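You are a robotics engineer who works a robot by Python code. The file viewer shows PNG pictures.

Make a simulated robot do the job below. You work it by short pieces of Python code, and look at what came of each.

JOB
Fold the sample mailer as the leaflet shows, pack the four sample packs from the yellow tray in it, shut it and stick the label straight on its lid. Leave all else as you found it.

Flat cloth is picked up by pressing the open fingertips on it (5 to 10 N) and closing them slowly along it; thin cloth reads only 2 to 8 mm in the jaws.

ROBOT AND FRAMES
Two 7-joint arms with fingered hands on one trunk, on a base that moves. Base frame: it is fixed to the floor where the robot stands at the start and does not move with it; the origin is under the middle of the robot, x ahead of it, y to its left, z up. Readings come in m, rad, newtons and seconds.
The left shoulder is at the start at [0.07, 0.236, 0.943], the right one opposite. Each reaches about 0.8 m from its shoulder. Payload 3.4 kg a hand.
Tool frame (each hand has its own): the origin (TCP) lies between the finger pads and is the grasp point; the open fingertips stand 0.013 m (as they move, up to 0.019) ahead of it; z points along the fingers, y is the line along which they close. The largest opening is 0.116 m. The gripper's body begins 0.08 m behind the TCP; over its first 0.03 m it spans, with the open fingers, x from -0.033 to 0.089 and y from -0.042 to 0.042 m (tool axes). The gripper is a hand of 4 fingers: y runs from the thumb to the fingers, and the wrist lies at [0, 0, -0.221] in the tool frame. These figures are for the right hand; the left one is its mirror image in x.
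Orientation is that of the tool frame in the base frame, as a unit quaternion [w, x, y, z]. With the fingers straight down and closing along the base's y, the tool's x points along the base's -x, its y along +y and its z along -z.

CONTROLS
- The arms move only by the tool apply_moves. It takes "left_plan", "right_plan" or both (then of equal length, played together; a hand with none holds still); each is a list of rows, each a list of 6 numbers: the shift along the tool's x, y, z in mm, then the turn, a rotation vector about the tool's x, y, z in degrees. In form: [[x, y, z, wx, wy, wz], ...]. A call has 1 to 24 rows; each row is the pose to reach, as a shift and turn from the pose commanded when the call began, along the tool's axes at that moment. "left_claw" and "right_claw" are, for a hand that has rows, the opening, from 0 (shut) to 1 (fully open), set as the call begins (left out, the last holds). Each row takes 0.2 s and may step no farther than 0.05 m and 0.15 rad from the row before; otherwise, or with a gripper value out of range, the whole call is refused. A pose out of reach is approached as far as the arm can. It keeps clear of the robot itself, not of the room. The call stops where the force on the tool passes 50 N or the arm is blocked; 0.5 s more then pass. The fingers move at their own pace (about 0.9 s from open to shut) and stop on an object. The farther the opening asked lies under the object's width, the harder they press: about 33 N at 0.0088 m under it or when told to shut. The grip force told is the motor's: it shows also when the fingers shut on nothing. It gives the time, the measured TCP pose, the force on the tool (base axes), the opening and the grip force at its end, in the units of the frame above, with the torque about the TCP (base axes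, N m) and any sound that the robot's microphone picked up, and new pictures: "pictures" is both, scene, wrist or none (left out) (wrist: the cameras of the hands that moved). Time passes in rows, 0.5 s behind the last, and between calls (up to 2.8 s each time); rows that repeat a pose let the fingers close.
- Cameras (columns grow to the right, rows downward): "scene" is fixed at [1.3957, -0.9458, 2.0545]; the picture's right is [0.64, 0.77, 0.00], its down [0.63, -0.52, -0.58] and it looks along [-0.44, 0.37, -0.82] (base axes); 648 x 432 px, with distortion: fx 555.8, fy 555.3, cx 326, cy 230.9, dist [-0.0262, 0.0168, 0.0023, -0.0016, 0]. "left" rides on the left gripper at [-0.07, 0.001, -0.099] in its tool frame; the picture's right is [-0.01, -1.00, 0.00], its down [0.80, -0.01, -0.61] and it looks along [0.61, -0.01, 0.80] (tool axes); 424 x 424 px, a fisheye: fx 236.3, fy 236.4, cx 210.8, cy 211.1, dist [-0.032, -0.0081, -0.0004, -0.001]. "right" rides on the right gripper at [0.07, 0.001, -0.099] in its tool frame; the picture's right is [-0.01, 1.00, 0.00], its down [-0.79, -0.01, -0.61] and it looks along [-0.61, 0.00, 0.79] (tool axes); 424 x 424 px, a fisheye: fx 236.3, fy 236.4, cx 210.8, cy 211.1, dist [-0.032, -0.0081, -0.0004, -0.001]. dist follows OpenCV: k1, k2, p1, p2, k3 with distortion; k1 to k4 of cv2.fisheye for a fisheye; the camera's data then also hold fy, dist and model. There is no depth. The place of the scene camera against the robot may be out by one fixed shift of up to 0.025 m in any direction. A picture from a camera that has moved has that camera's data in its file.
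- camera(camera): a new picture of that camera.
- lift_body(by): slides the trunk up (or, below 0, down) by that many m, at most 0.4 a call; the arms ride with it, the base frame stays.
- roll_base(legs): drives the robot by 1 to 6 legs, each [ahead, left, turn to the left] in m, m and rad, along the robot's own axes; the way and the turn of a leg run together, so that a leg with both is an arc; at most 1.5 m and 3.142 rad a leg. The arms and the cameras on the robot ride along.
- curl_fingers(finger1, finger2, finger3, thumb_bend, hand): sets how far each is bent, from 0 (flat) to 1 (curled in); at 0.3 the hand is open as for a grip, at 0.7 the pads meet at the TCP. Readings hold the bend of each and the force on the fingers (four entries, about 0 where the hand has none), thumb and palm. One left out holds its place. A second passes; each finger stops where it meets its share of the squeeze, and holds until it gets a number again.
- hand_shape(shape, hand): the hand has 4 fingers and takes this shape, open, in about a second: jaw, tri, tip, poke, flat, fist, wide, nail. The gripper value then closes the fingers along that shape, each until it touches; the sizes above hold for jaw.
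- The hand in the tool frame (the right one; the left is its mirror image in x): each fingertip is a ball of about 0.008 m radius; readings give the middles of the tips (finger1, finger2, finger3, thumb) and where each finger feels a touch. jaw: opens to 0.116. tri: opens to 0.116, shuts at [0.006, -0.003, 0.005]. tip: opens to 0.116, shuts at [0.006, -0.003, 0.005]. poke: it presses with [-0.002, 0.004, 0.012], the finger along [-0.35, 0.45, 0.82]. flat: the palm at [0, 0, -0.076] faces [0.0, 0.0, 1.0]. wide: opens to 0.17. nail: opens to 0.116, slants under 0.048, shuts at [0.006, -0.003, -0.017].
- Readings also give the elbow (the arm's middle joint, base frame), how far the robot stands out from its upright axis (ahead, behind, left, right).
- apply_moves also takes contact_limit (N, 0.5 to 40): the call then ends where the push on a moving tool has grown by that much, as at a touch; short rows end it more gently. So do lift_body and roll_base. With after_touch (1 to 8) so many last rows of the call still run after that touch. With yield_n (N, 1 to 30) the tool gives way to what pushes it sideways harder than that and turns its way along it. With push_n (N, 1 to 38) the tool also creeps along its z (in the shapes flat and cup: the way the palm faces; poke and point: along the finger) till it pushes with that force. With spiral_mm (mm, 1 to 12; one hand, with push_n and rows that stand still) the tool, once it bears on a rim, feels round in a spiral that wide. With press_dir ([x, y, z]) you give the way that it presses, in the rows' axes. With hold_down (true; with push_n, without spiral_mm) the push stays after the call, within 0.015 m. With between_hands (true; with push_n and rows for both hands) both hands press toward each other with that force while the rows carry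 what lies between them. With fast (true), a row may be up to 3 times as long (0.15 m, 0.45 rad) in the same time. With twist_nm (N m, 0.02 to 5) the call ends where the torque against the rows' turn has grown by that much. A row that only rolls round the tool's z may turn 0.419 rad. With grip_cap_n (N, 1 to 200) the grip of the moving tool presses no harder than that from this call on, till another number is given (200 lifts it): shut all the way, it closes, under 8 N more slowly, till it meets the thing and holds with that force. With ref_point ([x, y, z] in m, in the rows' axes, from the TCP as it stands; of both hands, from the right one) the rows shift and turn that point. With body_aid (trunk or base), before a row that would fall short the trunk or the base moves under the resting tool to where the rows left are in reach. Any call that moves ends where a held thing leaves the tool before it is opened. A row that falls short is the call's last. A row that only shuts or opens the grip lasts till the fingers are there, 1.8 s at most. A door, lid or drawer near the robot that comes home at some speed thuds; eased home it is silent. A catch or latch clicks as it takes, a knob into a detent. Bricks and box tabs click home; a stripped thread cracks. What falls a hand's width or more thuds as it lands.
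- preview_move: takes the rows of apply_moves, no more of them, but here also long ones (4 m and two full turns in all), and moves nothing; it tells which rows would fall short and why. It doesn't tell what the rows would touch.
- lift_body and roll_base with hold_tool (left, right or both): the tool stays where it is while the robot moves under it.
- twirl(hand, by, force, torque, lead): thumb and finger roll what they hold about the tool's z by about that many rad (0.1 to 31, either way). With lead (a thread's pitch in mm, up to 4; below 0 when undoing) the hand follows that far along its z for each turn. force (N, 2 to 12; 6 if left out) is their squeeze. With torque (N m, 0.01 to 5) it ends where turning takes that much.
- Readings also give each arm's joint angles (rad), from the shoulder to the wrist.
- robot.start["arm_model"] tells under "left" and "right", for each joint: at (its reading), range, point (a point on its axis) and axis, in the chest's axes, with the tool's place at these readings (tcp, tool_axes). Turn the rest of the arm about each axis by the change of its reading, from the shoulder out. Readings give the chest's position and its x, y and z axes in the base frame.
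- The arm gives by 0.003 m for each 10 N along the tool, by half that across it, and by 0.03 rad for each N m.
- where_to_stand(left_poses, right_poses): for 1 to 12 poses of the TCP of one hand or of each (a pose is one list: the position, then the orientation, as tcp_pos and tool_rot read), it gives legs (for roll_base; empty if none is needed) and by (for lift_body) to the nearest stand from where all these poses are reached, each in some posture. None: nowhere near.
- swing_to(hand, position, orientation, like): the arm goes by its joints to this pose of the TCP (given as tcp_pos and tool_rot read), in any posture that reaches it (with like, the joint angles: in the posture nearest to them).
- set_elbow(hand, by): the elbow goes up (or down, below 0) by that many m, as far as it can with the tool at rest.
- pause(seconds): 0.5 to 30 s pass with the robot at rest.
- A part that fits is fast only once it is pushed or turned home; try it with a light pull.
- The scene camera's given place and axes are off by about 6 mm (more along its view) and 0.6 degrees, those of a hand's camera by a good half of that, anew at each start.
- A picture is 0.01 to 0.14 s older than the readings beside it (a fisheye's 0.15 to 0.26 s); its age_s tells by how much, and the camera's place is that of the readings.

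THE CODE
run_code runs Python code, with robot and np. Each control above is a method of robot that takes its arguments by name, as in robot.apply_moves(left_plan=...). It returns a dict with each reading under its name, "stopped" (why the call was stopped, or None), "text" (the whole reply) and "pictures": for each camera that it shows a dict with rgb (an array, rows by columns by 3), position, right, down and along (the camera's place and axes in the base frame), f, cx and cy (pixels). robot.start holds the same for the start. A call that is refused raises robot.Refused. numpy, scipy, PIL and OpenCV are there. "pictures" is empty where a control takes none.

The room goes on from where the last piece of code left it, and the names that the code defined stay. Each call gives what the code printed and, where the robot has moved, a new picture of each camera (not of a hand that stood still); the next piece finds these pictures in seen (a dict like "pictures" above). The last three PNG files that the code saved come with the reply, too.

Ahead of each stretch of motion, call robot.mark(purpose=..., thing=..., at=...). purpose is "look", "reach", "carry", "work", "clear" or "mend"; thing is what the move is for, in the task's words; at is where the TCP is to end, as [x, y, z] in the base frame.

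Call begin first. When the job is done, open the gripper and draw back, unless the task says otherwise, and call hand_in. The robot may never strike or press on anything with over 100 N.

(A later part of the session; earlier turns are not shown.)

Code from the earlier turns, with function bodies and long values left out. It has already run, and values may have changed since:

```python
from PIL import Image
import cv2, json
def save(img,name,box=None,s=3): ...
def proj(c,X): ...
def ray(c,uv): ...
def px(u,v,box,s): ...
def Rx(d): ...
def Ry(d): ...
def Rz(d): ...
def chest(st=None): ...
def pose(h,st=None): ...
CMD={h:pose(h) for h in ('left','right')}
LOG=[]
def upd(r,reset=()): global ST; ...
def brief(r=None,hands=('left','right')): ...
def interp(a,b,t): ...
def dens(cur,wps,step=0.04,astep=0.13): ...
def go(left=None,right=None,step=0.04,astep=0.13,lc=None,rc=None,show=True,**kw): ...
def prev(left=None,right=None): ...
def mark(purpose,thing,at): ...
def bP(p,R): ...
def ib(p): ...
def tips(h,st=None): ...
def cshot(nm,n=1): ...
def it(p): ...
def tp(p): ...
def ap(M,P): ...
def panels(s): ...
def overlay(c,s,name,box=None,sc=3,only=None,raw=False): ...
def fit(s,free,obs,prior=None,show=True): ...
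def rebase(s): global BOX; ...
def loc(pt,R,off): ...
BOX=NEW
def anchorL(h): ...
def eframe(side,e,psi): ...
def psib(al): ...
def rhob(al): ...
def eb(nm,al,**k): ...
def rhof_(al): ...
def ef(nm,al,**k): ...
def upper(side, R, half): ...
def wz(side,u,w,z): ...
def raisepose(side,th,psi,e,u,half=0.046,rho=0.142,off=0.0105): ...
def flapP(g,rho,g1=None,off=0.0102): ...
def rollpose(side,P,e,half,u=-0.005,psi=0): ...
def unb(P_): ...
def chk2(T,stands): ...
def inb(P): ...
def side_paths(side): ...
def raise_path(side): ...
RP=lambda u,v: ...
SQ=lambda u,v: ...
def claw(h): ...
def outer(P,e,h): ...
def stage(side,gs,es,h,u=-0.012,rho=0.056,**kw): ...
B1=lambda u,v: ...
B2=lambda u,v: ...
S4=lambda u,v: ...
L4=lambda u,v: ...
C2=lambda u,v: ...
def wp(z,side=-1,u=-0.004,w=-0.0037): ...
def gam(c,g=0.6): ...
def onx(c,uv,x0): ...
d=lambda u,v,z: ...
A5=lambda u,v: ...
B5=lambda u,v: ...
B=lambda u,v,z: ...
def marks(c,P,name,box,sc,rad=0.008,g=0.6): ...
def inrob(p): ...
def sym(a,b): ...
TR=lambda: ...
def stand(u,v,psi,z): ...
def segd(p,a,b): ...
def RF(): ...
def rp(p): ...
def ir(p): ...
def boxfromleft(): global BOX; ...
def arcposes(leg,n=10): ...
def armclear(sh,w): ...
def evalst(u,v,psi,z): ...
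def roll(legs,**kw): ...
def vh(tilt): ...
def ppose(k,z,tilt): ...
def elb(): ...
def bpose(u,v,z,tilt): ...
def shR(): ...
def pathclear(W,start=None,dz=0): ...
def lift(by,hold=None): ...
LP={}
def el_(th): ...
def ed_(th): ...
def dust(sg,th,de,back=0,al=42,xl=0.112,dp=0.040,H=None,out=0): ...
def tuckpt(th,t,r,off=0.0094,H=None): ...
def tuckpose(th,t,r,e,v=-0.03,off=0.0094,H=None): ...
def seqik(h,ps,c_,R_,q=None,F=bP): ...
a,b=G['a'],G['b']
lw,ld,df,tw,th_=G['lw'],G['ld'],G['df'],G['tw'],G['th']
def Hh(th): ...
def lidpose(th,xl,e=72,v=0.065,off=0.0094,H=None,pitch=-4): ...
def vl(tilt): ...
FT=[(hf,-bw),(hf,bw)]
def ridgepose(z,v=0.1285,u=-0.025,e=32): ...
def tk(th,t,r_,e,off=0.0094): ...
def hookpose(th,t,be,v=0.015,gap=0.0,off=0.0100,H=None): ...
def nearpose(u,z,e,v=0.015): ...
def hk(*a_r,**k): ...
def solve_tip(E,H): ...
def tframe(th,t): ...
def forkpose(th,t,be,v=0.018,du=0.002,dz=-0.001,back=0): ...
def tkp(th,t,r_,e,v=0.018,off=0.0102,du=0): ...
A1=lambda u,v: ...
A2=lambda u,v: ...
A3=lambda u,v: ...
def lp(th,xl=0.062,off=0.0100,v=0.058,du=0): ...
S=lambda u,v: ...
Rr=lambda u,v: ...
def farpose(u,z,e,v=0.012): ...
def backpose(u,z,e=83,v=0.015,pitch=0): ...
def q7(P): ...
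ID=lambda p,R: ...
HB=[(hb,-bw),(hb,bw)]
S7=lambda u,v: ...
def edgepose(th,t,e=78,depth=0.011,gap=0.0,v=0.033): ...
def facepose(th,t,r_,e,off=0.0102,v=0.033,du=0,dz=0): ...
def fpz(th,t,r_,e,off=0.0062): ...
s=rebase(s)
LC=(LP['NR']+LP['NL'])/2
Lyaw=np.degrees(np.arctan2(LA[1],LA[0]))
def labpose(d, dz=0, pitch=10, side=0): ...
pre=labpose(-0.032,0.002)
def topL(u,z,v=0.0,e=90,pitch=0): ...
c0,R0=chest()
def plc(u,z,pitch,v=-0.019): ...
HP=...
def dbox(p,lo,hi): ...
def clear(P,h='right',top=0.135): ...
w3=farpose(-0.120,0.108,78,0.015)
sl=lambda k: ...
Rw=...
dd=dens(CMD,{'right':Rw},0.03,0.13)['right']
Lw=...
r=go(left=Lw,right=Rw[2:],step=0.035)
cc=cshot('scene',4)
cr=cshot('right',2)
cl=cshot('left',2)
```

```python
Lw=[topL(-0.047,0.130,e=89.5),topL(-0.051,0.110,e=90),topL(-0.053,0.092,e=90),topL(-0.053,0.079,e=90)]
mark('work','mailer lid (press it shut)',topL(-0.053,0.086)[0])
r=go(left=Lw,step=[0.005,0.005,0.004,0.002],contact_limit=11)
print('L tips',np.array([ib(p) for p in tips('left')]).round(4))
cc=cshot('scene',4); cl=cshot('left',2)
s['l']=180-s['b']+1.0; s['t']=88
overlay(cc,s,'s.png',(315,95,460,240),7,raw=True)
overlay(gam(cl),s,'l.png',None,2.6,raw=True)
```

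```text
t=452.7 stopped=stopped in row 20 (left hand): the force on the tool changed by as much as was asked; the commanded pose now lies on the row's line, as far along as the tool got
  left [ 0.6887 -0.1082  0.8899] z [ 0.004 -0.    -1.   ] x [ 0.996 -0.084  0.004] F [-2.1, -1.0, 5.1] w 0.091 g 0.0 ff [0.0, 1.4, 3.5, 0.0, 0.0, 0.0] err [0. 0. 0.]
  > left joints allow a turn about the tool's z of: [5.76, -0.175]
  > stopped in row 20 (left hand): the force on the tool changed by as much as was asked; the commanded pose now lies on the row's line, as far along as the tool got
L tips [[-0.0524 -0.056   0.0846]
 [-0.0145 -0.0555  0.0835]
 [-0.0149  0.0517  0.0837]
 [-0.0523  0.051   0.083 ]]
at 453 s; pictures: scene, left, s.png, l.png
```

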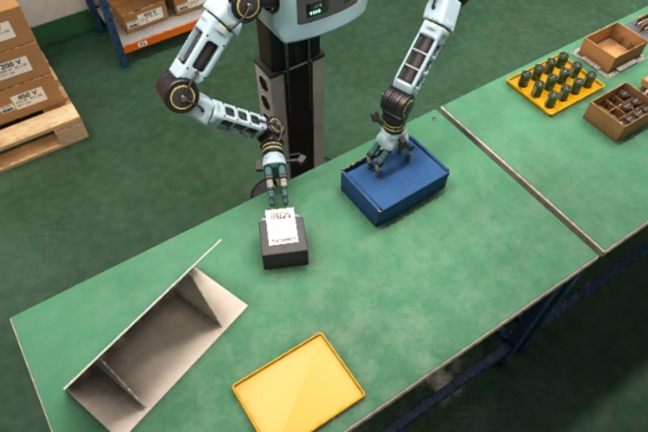

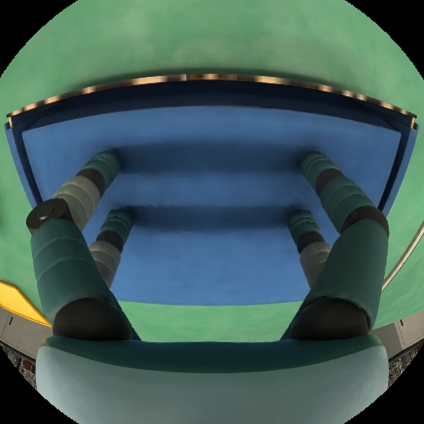

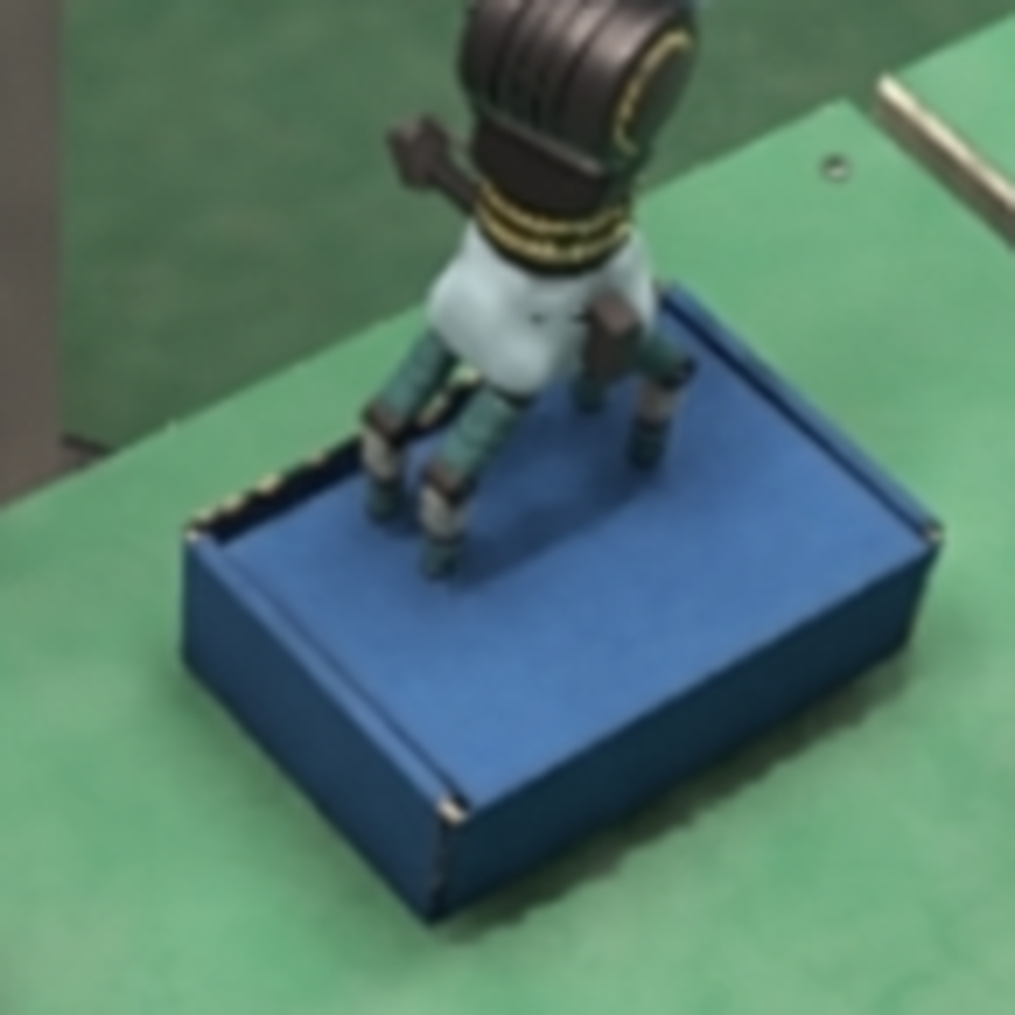

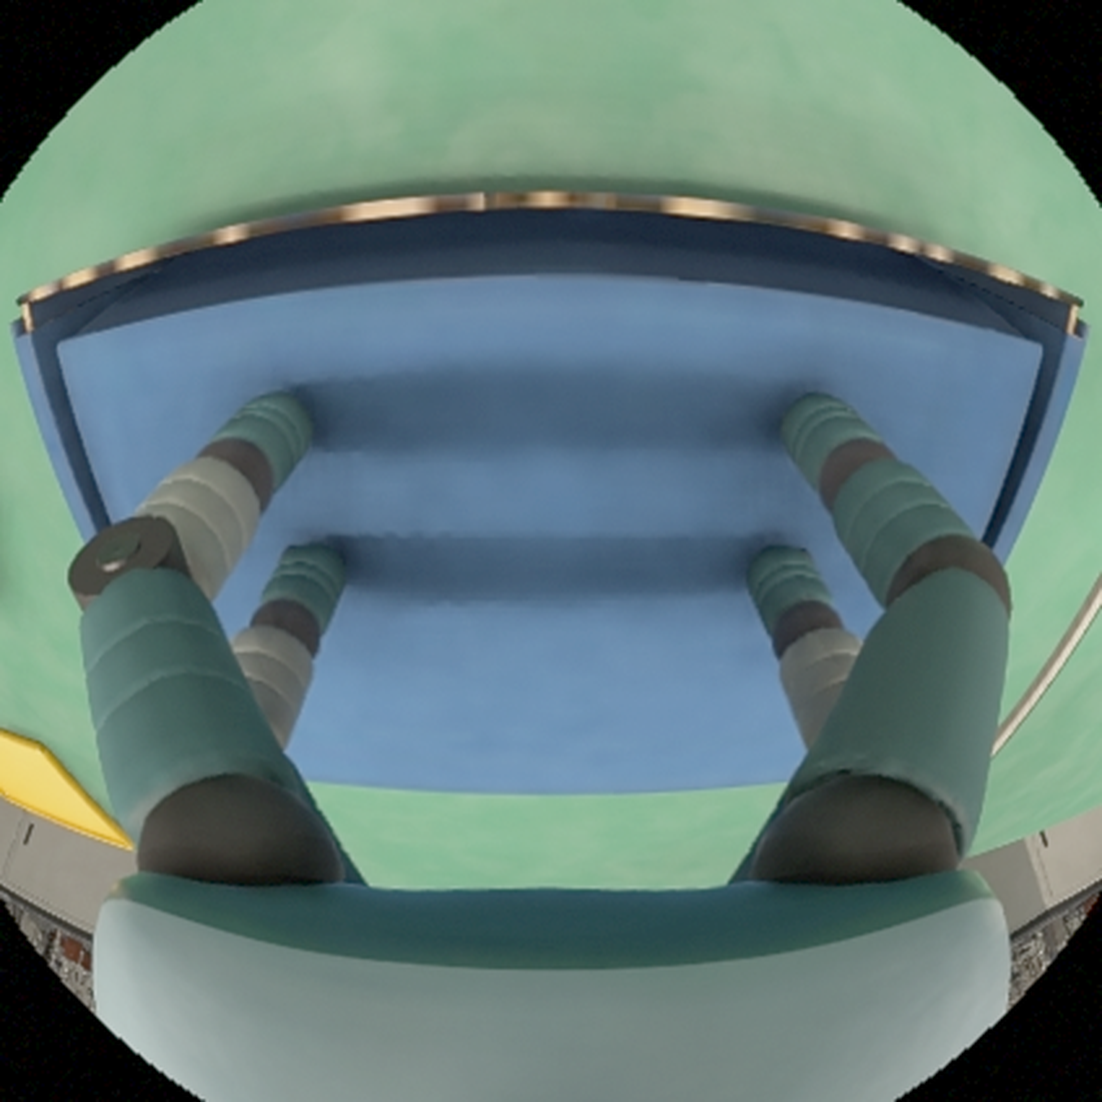

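```python
cr=cshot('right',3); CR0=cr
def drawpts(c,pts,name,box=None,sc=3,closed=True,g=None):
    im=Image.fromarray(c['rgb']); box=box or (0,0,im.width,im.height); im=im.crop(box)
    im=np.array(im.resize((int(im.width*sc),int(im.height*sc)),Image.LANCZOS))
    for p in pts:
        uv=(proj(c,np.array(p))-box[:2]+.5)*sc-.5
        cv2.drawMarker(im,tuple(uv.round().astype(int)),(255,0,0),cv2.MARKER_CROSS,14,1)
    Image.fromarray(im).save(name)
drawpts(cr,[LP[k] for k in('NR','NL','FL','FR','barL','barR')],'r.png',(170,70,290,240),7)
drawpts(cc,[LP[k] for k in('NR','NL','FL','FR')]+list(tips('right')),'s.png',(235,160,335,280),9)
```

```text
at 453 s; pictures: r.png, s.png
```

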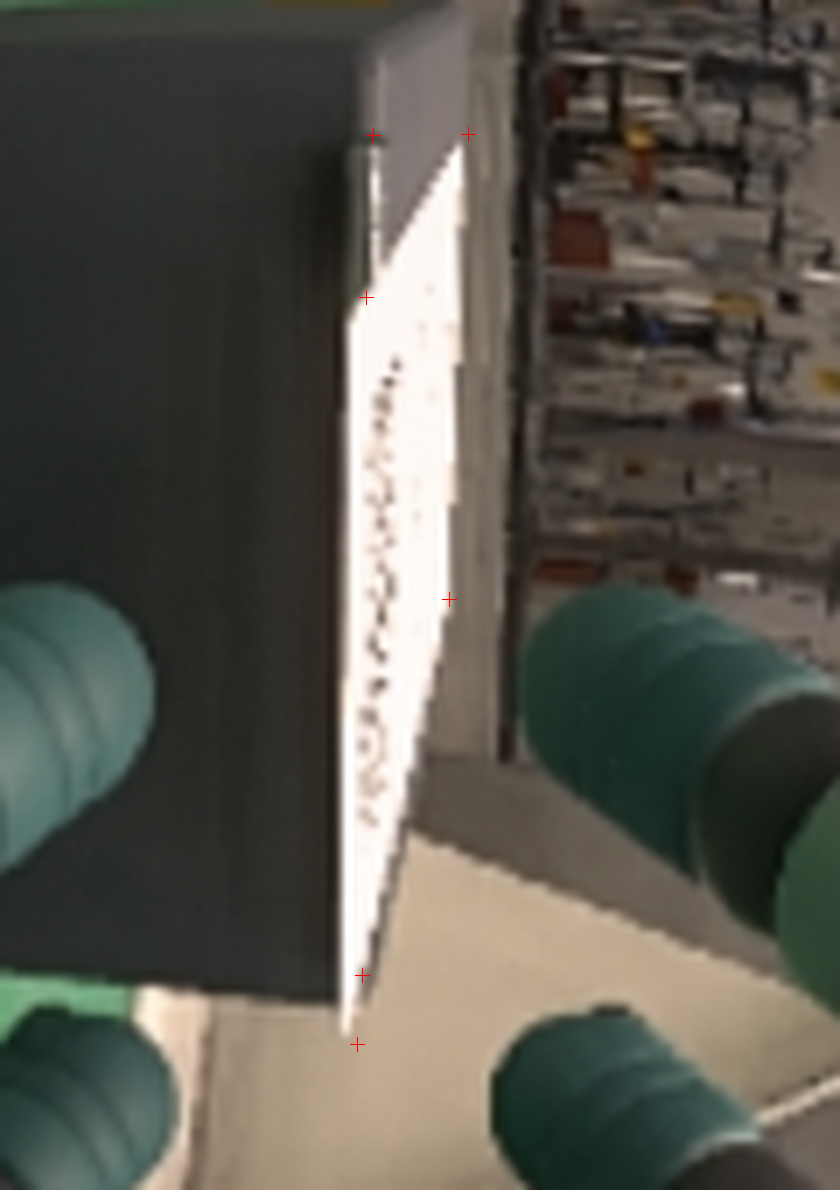

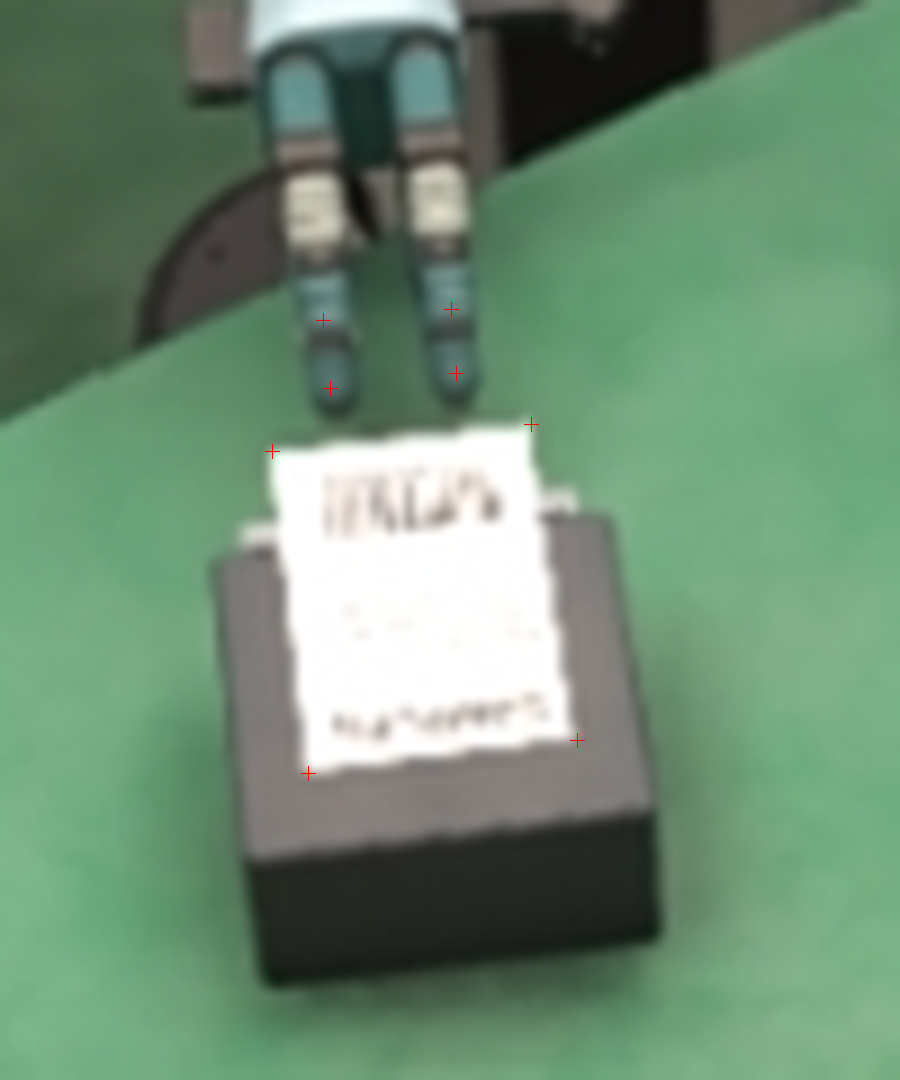

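```python
LC=LC+[0,0,-0.0012]
def pinL(u,v,z,yaw=90,e=90):   # middle of the four ball centres
    R=Ry(0)@Rx(-(90-e))@Rz(-yaw)@eframe(1,90,0)
    return bP(*loc([u,v,z],R,[0,0,0.004]))
Lw=[pinL(-0.033,-0.002,0.105,0),pinL(-0.010,0.015,0.135,25),pinL(0.030,0.050,0.155,65,86),pinL(0.050,0.070,0.155,90,82)]
Rw=[labpose(-0.026,0.0005,9),labpose(-0.012,-0.0005,7),labpose(0.002,-0.0007,5.5),labpose(0.0112,-0.0007,5)]
c0,R0=chest()
print(Lw[-1][1].round(2))
print(seqik('left',list(enumerate(Lw+[pinL(0.058,-0.019,0.088,90,90),pinL(-0.045,-0.019,0.086,90,90)])),c0,R0,F=ID))
print(seqik('right',list(enumerate(Rw)),c0,R0,F=ID)); print([tuple(int(x) for x in clear(P)) for P in Rw])
prev(left=Lw,right=Rw)
```

```text
[[-0.09 -1.   -0.01]
 [-0.99  0.09 -0.14]
 [ 0.14  0.   -0.99]]
0:0.26(j7) 1:0.61(j6) 2:0.69(j6) 3:0.73(j6) 4:0.34(j2) 5:0.57(j2)
0:0.66(j4) 1:0.71(j4) 2:0.76(j4) 3:0.78(j4)
[(93, 20, 43), (91, 17, 31), (91, 16, 16), (92, 15, 7)]
every row is in reach
left fingertips at the last pose, as now bent (base frame): [[0.726, -0.02, 0.953], [0.723, -0.057, 0.957], [0.829, -0.067, 0.957], [0.833, -0.03, 0.951]]
right fingertips at the last pose, as now bent (base frame): [[0.64, -0.436, 0.896], [0.619, -0.468, 0.897], [0.617, -0.467, 0.856], [0.637, -0.435, 0.855]]
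at 453 s; pictures: scene
```

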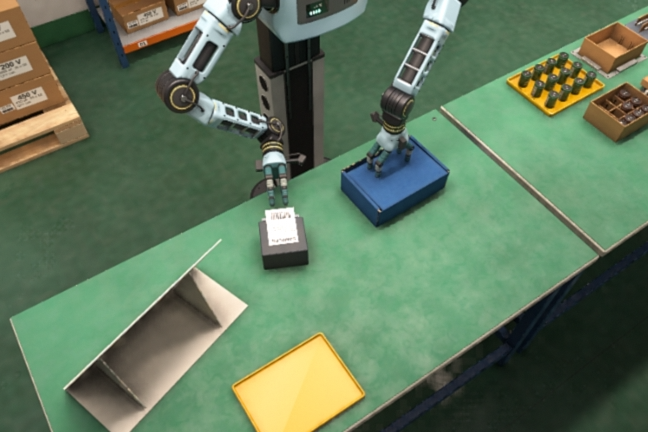

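```python
mark('reach','label',Rw[-1][0])
r=go(left=Lw,right=Rw,step=[0.012,0.02,0.025,0.012])
Ll=lambda p:(Rz(-Lyaw)@(p-LC)).round(4)
print('R tips in label frame',np.array([Ll(p) for p in tips('right')]))
cc=cshot('scene',4); cr=cshot('right',2); cl=cshot('left',2)
save(cr['rgb'],'r.png',None,2.6); save(cc['rgb'],'s.png',(315,115,460,240),7); save(gam(cl)['rgb'],'l.png',None,2.6)
```

```text
t=456.5 stopped=None
  left [ 0.7775 -0.0428  0.9597] z [-0.016 -0.136 -0.991] x [-0.088 -0.987  0.137] F [-0.6, -0.3, 0.0] w 0.0912 g 0.2 ff [0.0, 0.0, 0.0, 0.0, 0.1, 0.0] err [-0.3  0.7 -0.8]
  right [ 0.6249 -0.4493  0.8759] z [ 0.852 -0.517 -0.087] x [ 0.518  0.855 -0.008] F [0.6, 0.7, -0.9] w 0.0245 g 0.1 ff [0.1, 0.0, 0.1, 0.0, 0.1, 0.0] err [ 1.2 -0.8 -0.1]
  > left joints allow a turn about the tool's z of: [3.84, -2.269]
  > right joints allow a turn about the tool's z of: [0.698, -5.585]
R tips in label frame [[ 0.0143  0.0191  0.0192]
 [ 0.0135 -0.0193  0.0198]
 [ 0.0112 -0.0198 -0.0205]
 [ 0.0108  0.0191 -0.0213]]
at 457 s; pictures: scene, right, left, r.png, s.png, l.png
```

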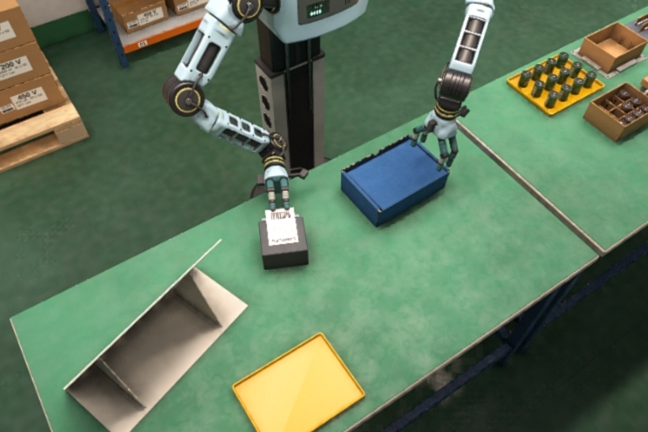

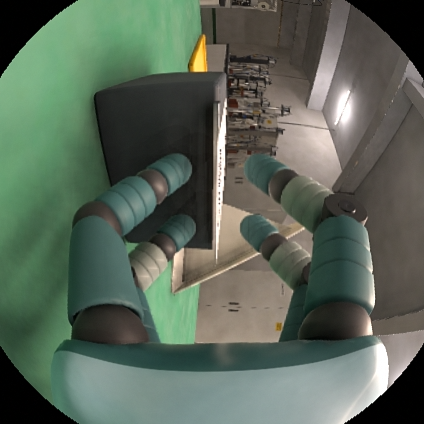

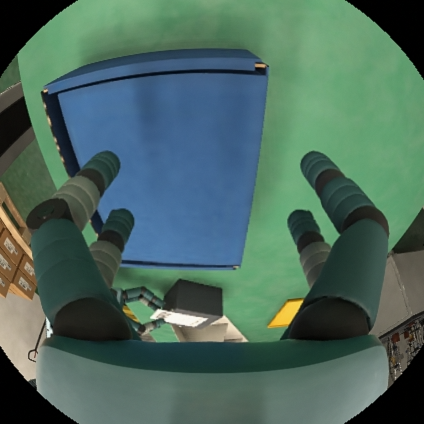

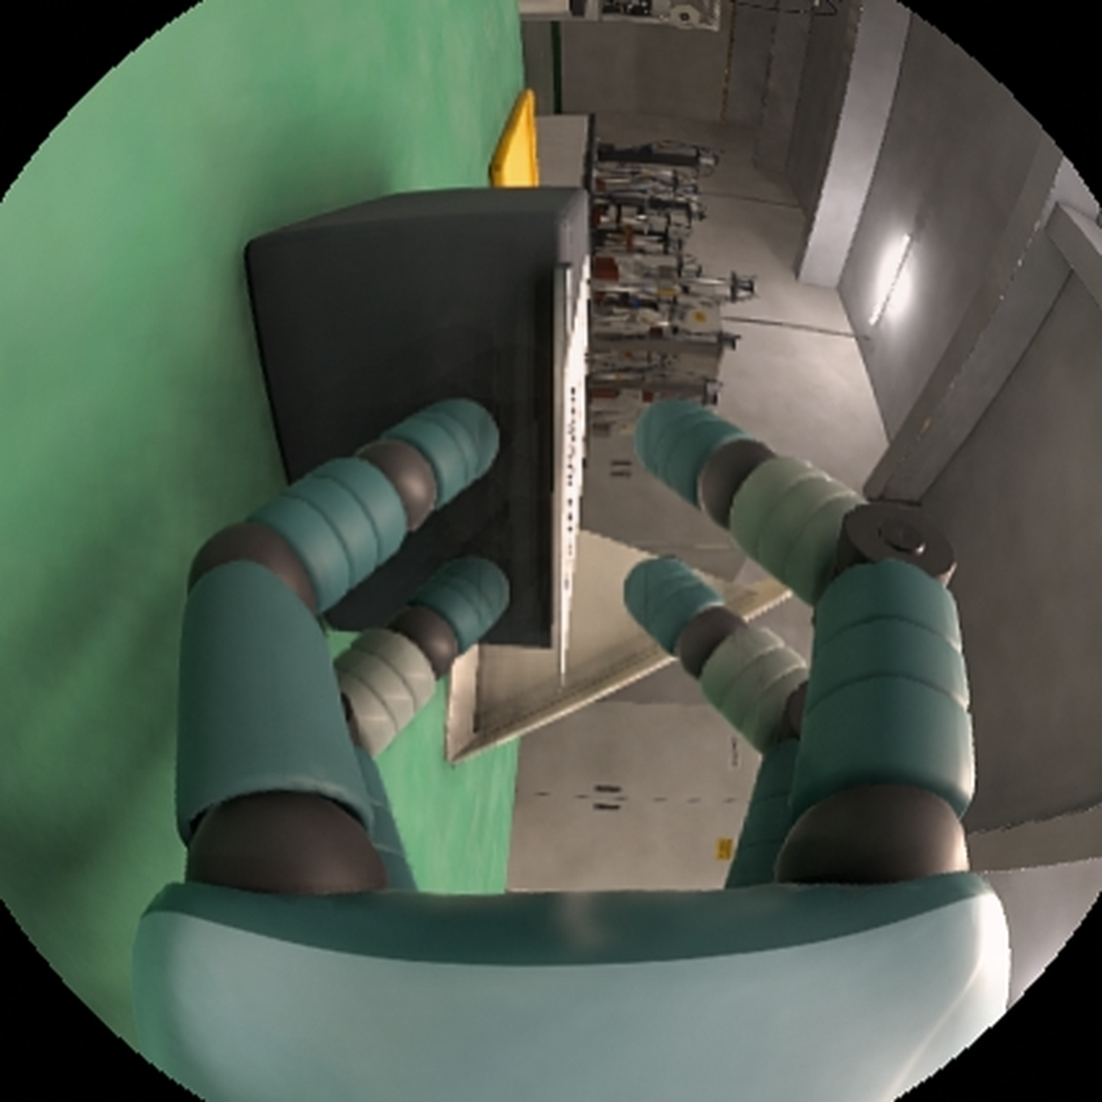

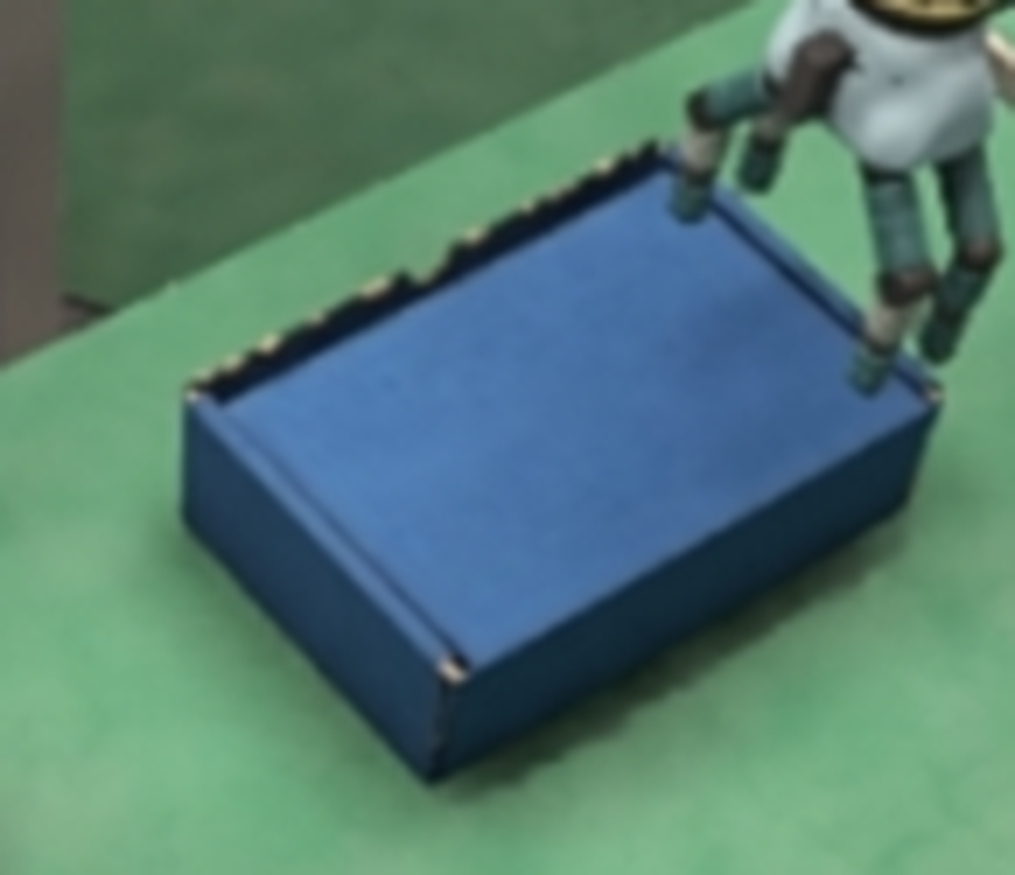

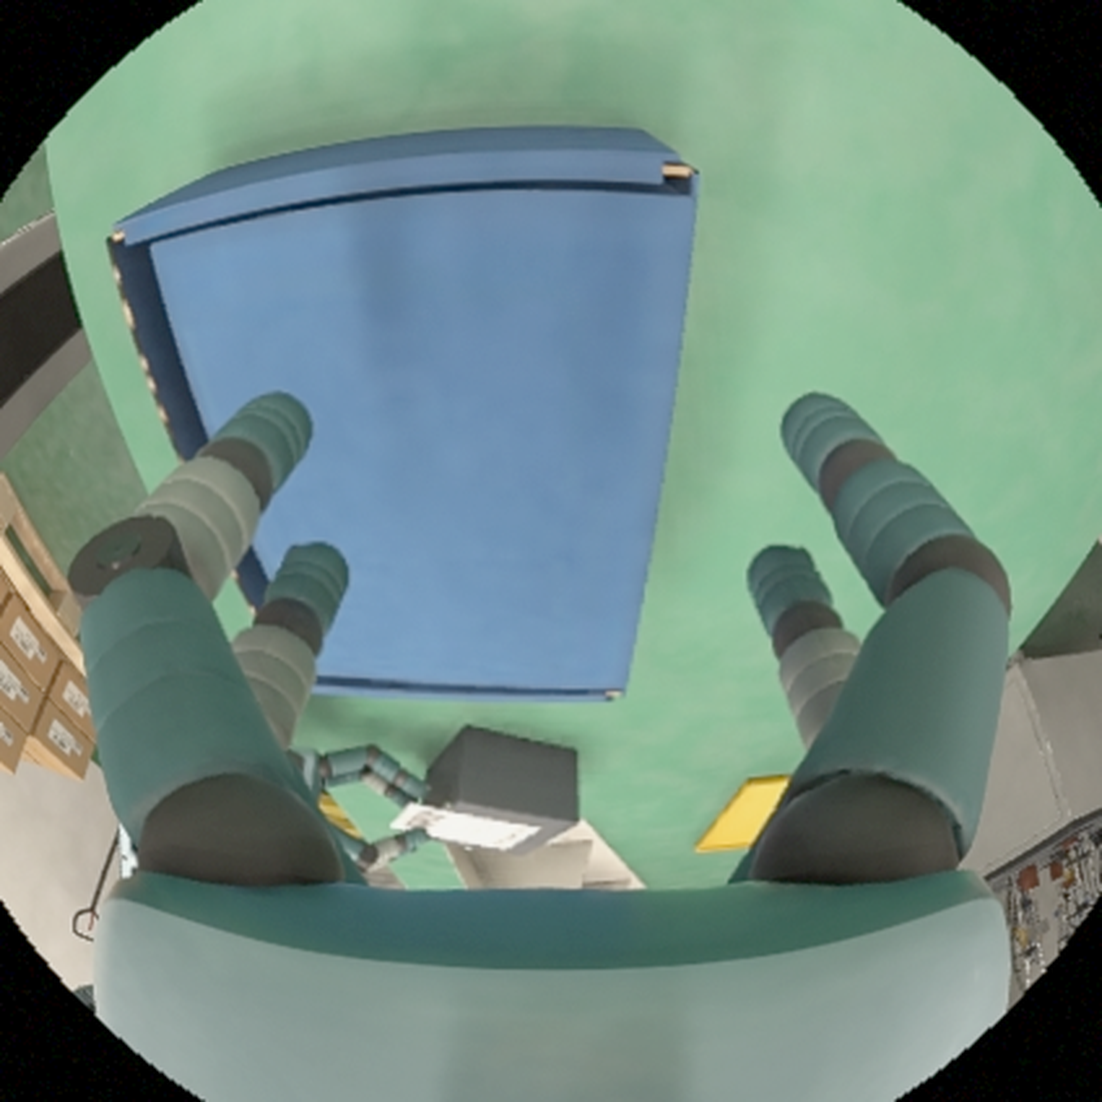

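```python
CLbox=cl; CCbox=cc
mark('reach','label (pinch its free edge)',CMD['right'][0])
r=upd(robot.apply_moves(right_plan=[[0]*6],left_plan=[[0]*6],right_claw=0.0,left_claw=0.045,grip_cap_n=10)); LOG.append(r); brief(r)
print('R tips in label frame',np.array([Ll(p) for p in tips('right')])); print(r['right_touch'],r['right_fingertips'],r['left_fingertips'])
cr=cshot('right',2); cc=cshot('scene',4)
save(cr['rgb'],'r.png',(120,60,320,300),4.5); save(cc['rgb'],'s.png',(235,160,335,280),8)
```

```text
t=458.4 stopped=None
  left [ 0.778  -0.0428  0.96  ] z [-0.016 -0.136 -0.991] x [-0.087 -0.987  0.137] F [-0.7, -0.5, -0.4] w 0.0079 g 0.1 ff [0.0, 0.1, 0.1, 0.0, 0.1, 0.0] err [ 0.2  0.7 -0.5]
  right [ 0.6249 -0.4494  0.8759] z [ 0.852 -0.517 -0.087] x [ 0.518  0.855 -0.008] F [0.2, -1.3, 0.1] w 0.0 g 9.9 ff [10.0, 8.3, 8.0, 0.0, 10.3, 0.0] err [ 1.2 -0.9 -0.1]
  > left joints allow a turn about the tool's z of: [3.84, -2.269]
  > right joints allow a turn about the tool's z of: [0.698, -5.585]
R tips in label frame [[ 0.0136  0.0189  0.0054]
 [ 0.0128 -0.0188  0.0055]
 [ 0.011  -0.0193 -0.0071]
 [ 0.0116  0.0188 -0.0056]]
[[0.0196, 0.0002, 0.0046], [-0.0185, 0.0011, 0.0052], [-0.0192, 0.0007, 0.0035], [0.0187, 0.0015, 0.0043]] [[0.019, 0.0064, 0.0054], [-0.0187, 0.0062, 0.0047], [-0.0191, -0.0065, 0.004], [0.019, -0.0047, 0.0043]] [[-0.0187, 0.0117, 0.004], [0.0184, 0.0125, 0.0037], [0.019, -0.0128, 0.0041], [-0.0186, -0.0117, 0.005]]
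at 458 s; pictures: scene, right, left, r.png, s.png
```

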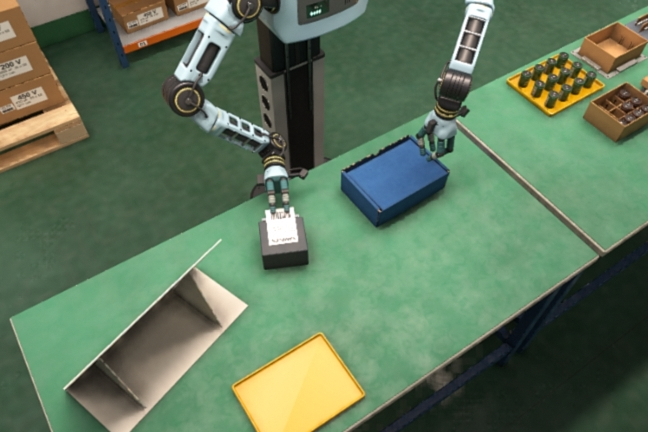

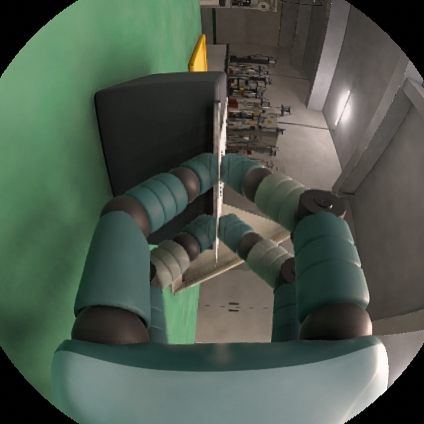

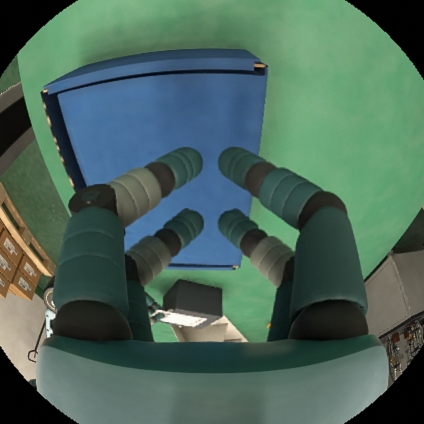

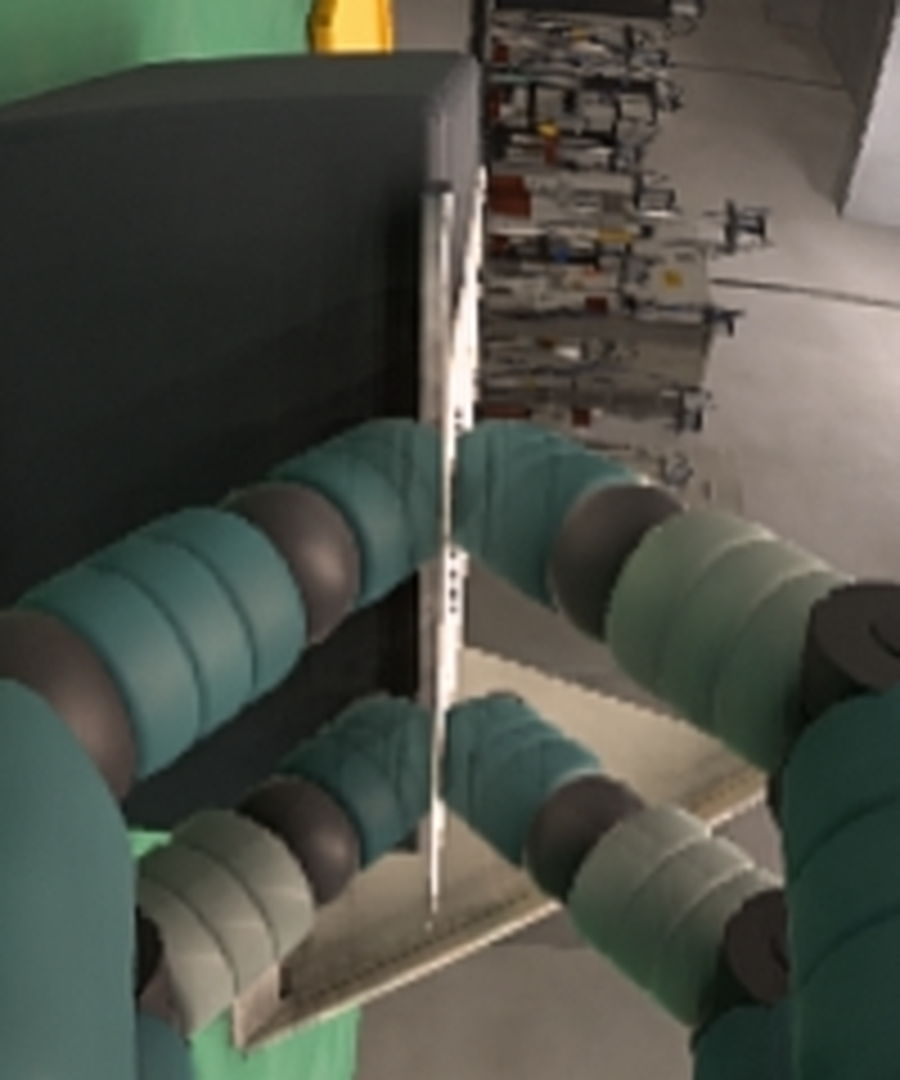

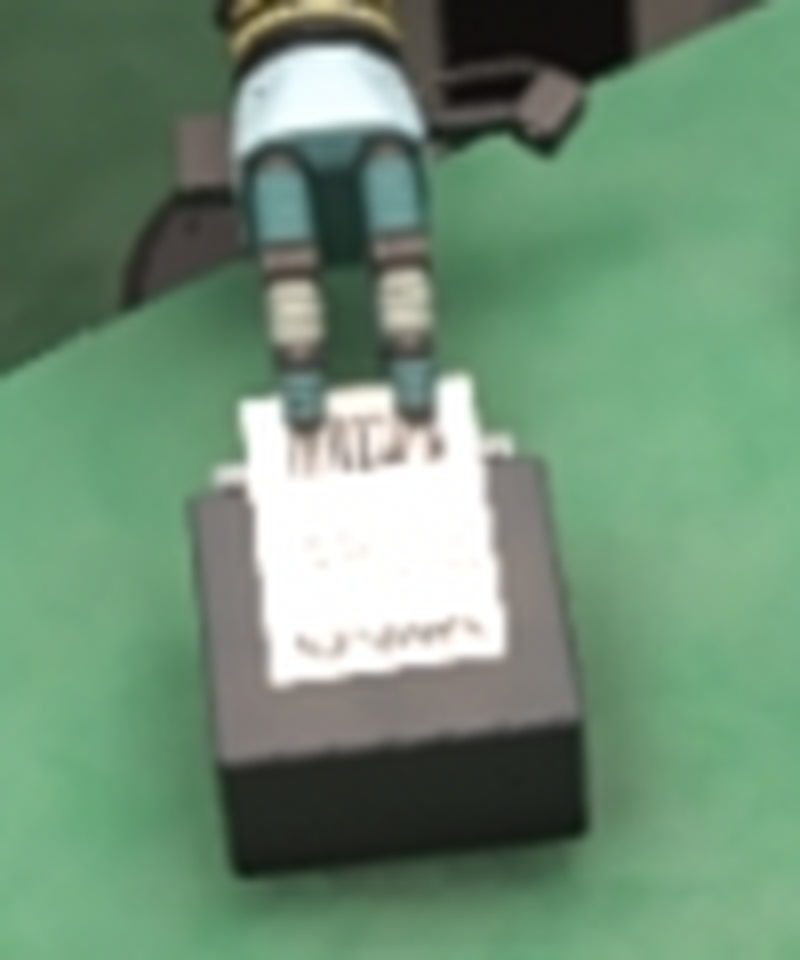

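```python
Rw=[labpose(0.006,0.004,6),labpose(-0.004,0.014,8),labpose(-0.014,0.030,10)]
mark('carry','label (draw it off the dispenser)',Rw[-1][0])
r=go(right=Rw,step=[0.0025,0.004,0.005],contact_limit=8)
print(r['right_touch'])
cr=cshot('right',2); cc=cshot('scene',4); cl=cshot('left',2)
save(cr['rgb'],'r.png',None,2.6); save(cc['rgb'],'s.png',(235,150,335,280),8); save(cl['rgb'],'l.png',(120,250,260,350),7)
```

```text
t=461.1 stopped=None
  right [ 0.6016 -0.4358  0.906 ] z [ 0.842 -0.511 -0.172] x [ 0.519  0.855 -0.002] F [0.3, 0.3, 0.5] w 0.0 g 9.7 ff [10.1, 8.2, 8.0, 0.0, 10.2, 0.1] err [-0.6 -0.3 -1.1]
  > right joints allow a turn about the tool's z of: [0.873, -5.585]
[[0.0195, 0.0012, 0.0052], [-0.0175, -0.0006, 0.0045], [-0.019, 0.0003, 0.0028], [0.0183, 0.0017, 0.0037]]
at 461 s; pictures: scene, right, r.png, s.png, l.png
```

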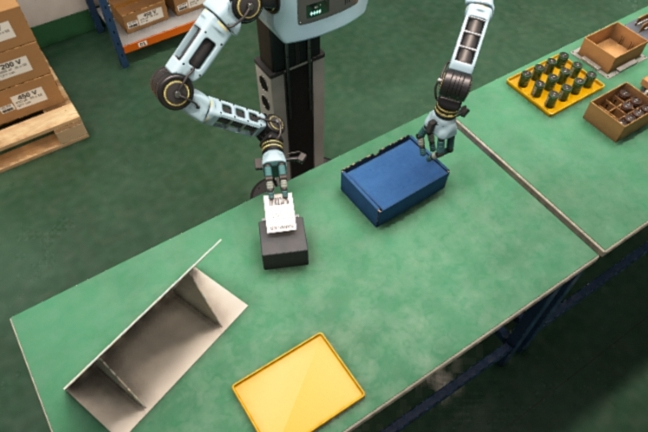

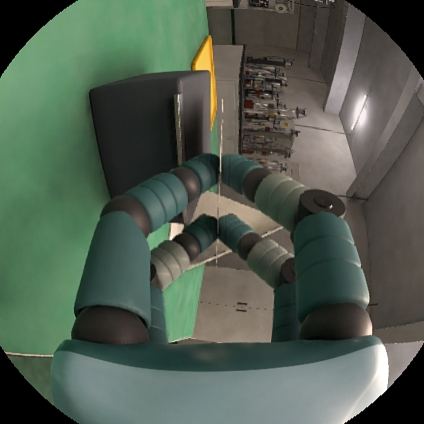

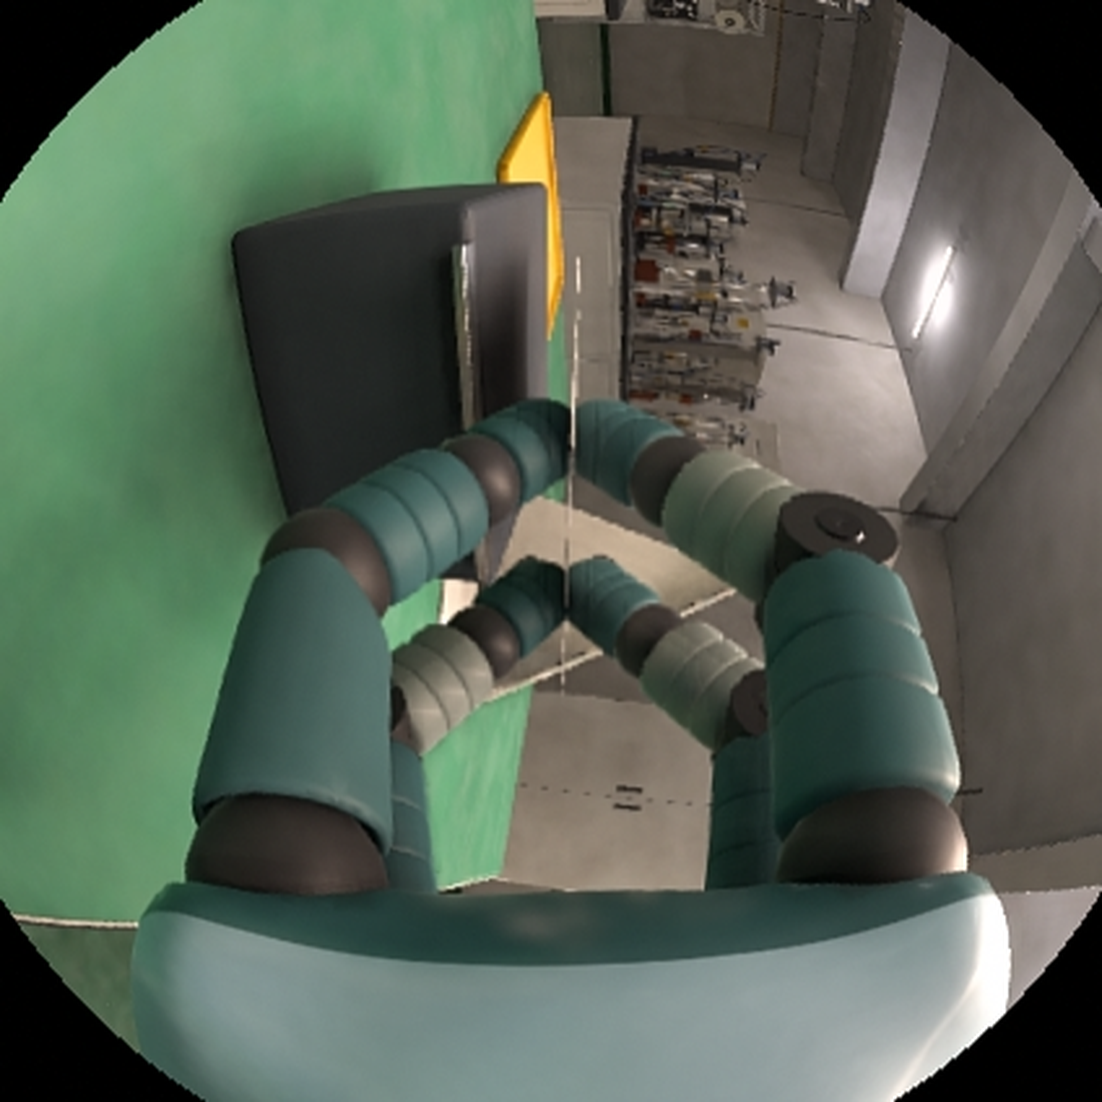

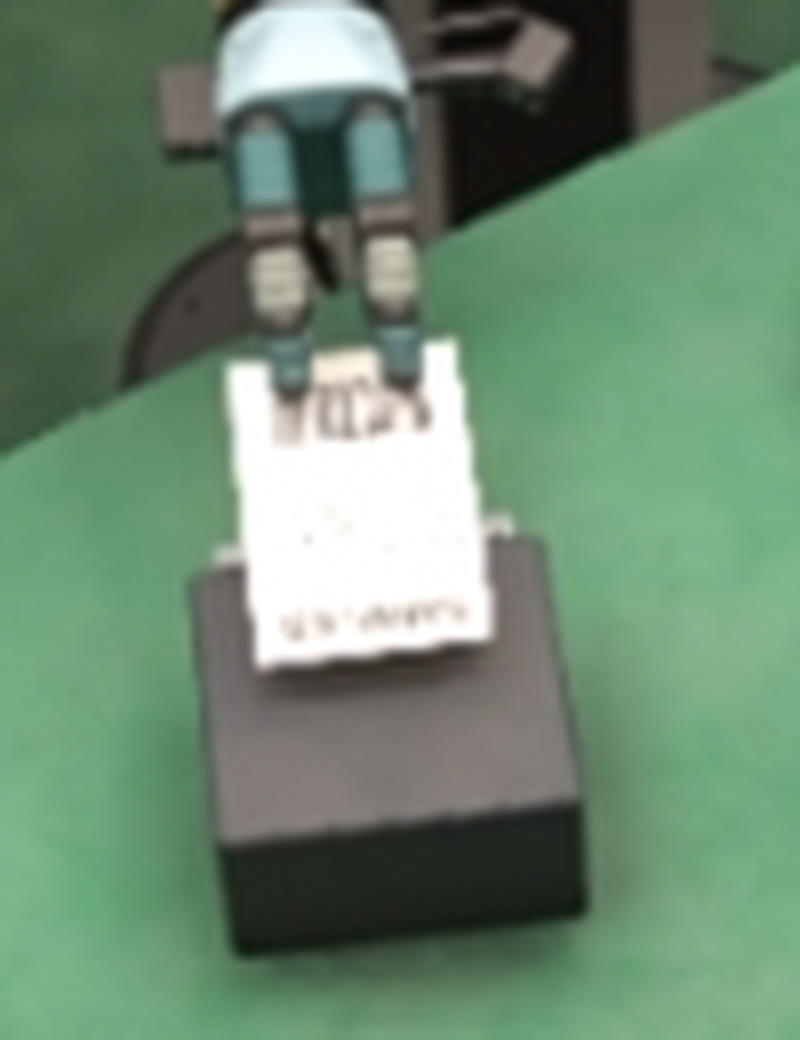

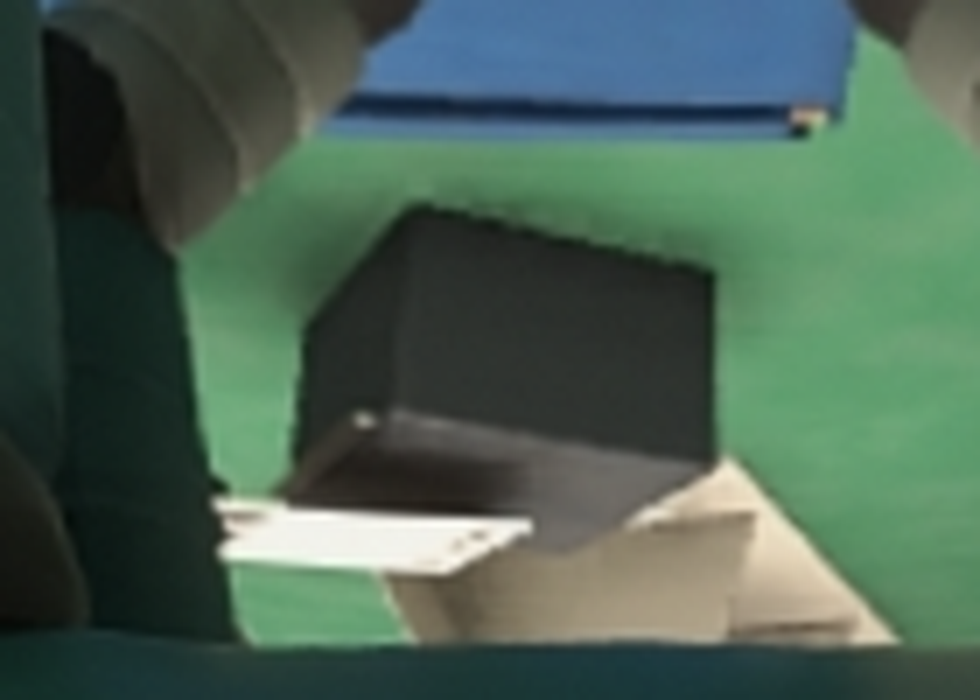

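```python
S7b=lambda u,v: px(u,v,(315,115),7)
LE=lambda sg:[(0,sg*lw),(ld,sg*lw)]
obs=[(CLbox,'l',(ld,lw),Rr(152,243)),(CLbox,'l',(0,lw),Rr(692,195)),(CLbox,'l',LE(1),Rr(400,201)),(CLbox,'l',LE(-1),Rr(400,679)),(CLbox,'l',LE(-1),Rr(590,686)),(CLbox,'l',[(ld,-lw),(ld,lw)],Rr(200,417)),
 (CLbox,'b',HB,Rr(668,440)),(CLbox,'b',HB,Rr(628,670)),(CLbox,'f',FT,Rr(150,385)),
 (CCbox,'l',(ld,lw),S7b(668,165)),(CCbox,'l',(0,-lw),S7b(470,667)),(CCbox,'base',(-a,-b),S7b(185,522)),(CCbox,'base',(a,-b),S7b(430,785)),(CCbox,'base',(a,b),S7b(908,505)),(CCbox,'l',[(ld,-lw),(ld,lw)],S7b(300,367))]
s1=fit(s,['u','v','yaw','l','b','f'],obs); print('theta',180-s1['b']-s1['l'])
overlay(gam(CLbox),s1,'l.png',(20,30,300,290),3.8,only=['l','f','b','pL','pR'])
overlay(CCbox,s1,'s.png',(315,115,460,240),7,only=['l','f','b','pL','pR','base'])
s=rebase(s1); P=panels(s); print(BOX)
for k,q in dict(cR=[ld,-lw,0],cL=[ld,lw,0],hR=[0,-lw,0],hL=[0,lw,0]).items(): print(k,ib(ap(P['l'][0],q)).round(4))
# label in the tool frame
p,R=pose('right')
S8=lambda u,v: px(u,v,(235,150),8)
def onplane(c,uv,p0,n):
    dd=ray(c,uv); return c['position']+dd*((p0-c['position'])@n)/(dd@n)
for k,uv in dict(NR=(226,362),NL=(456,340),FL=(494,637),FR=(257,668)).items():
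    print(k,(R.T@(onplane(cc,S8(*uv),p,R[:,1])-p)).round(4))
drawpts(cr,[p+R@np.array([sx*0.039,0.0005,z]) for sx in(-1,1) for z in(-0.007,0.1095)],'r.png',(170,80,270,290),5)
```

```text
{'u': -0.0007, 'v': 0.0021, 'yaw': 0.266, 'l': 95.9356, 'b': 85.8729, 'f': 85.348}
res [-0.2  0.7  0.1  1.  -1.4  0.7  1.3 -1.2  1.  -0.3 -0.   0.5  0.5  1.6 -1.3  0.6 -0.6  0.4 -0.5  0.3 -0.4  0.1]
theta -1.8085182061819722
{'c': array([ 0.7213, -0.1073,  0.8015]), 'yaw': np.float64(-4.712160258386136)}
cR [-0.0746 -0.117   0.0748]
cL [-0.0746  0.117   0.0748]
hR [ 0.0891 -0.117   0.08  ]
hL [0.0891 0.117  0.08  ]
NR [-0.0387 -0.     -0.0087]
NL [ 0.0386 -0.     -0.0074]
FL [0.0379 0.     0.1044]
FR [-0.0395  0.      0.1056]
at 461 s; pictures: l.png, s.png, r.png
```

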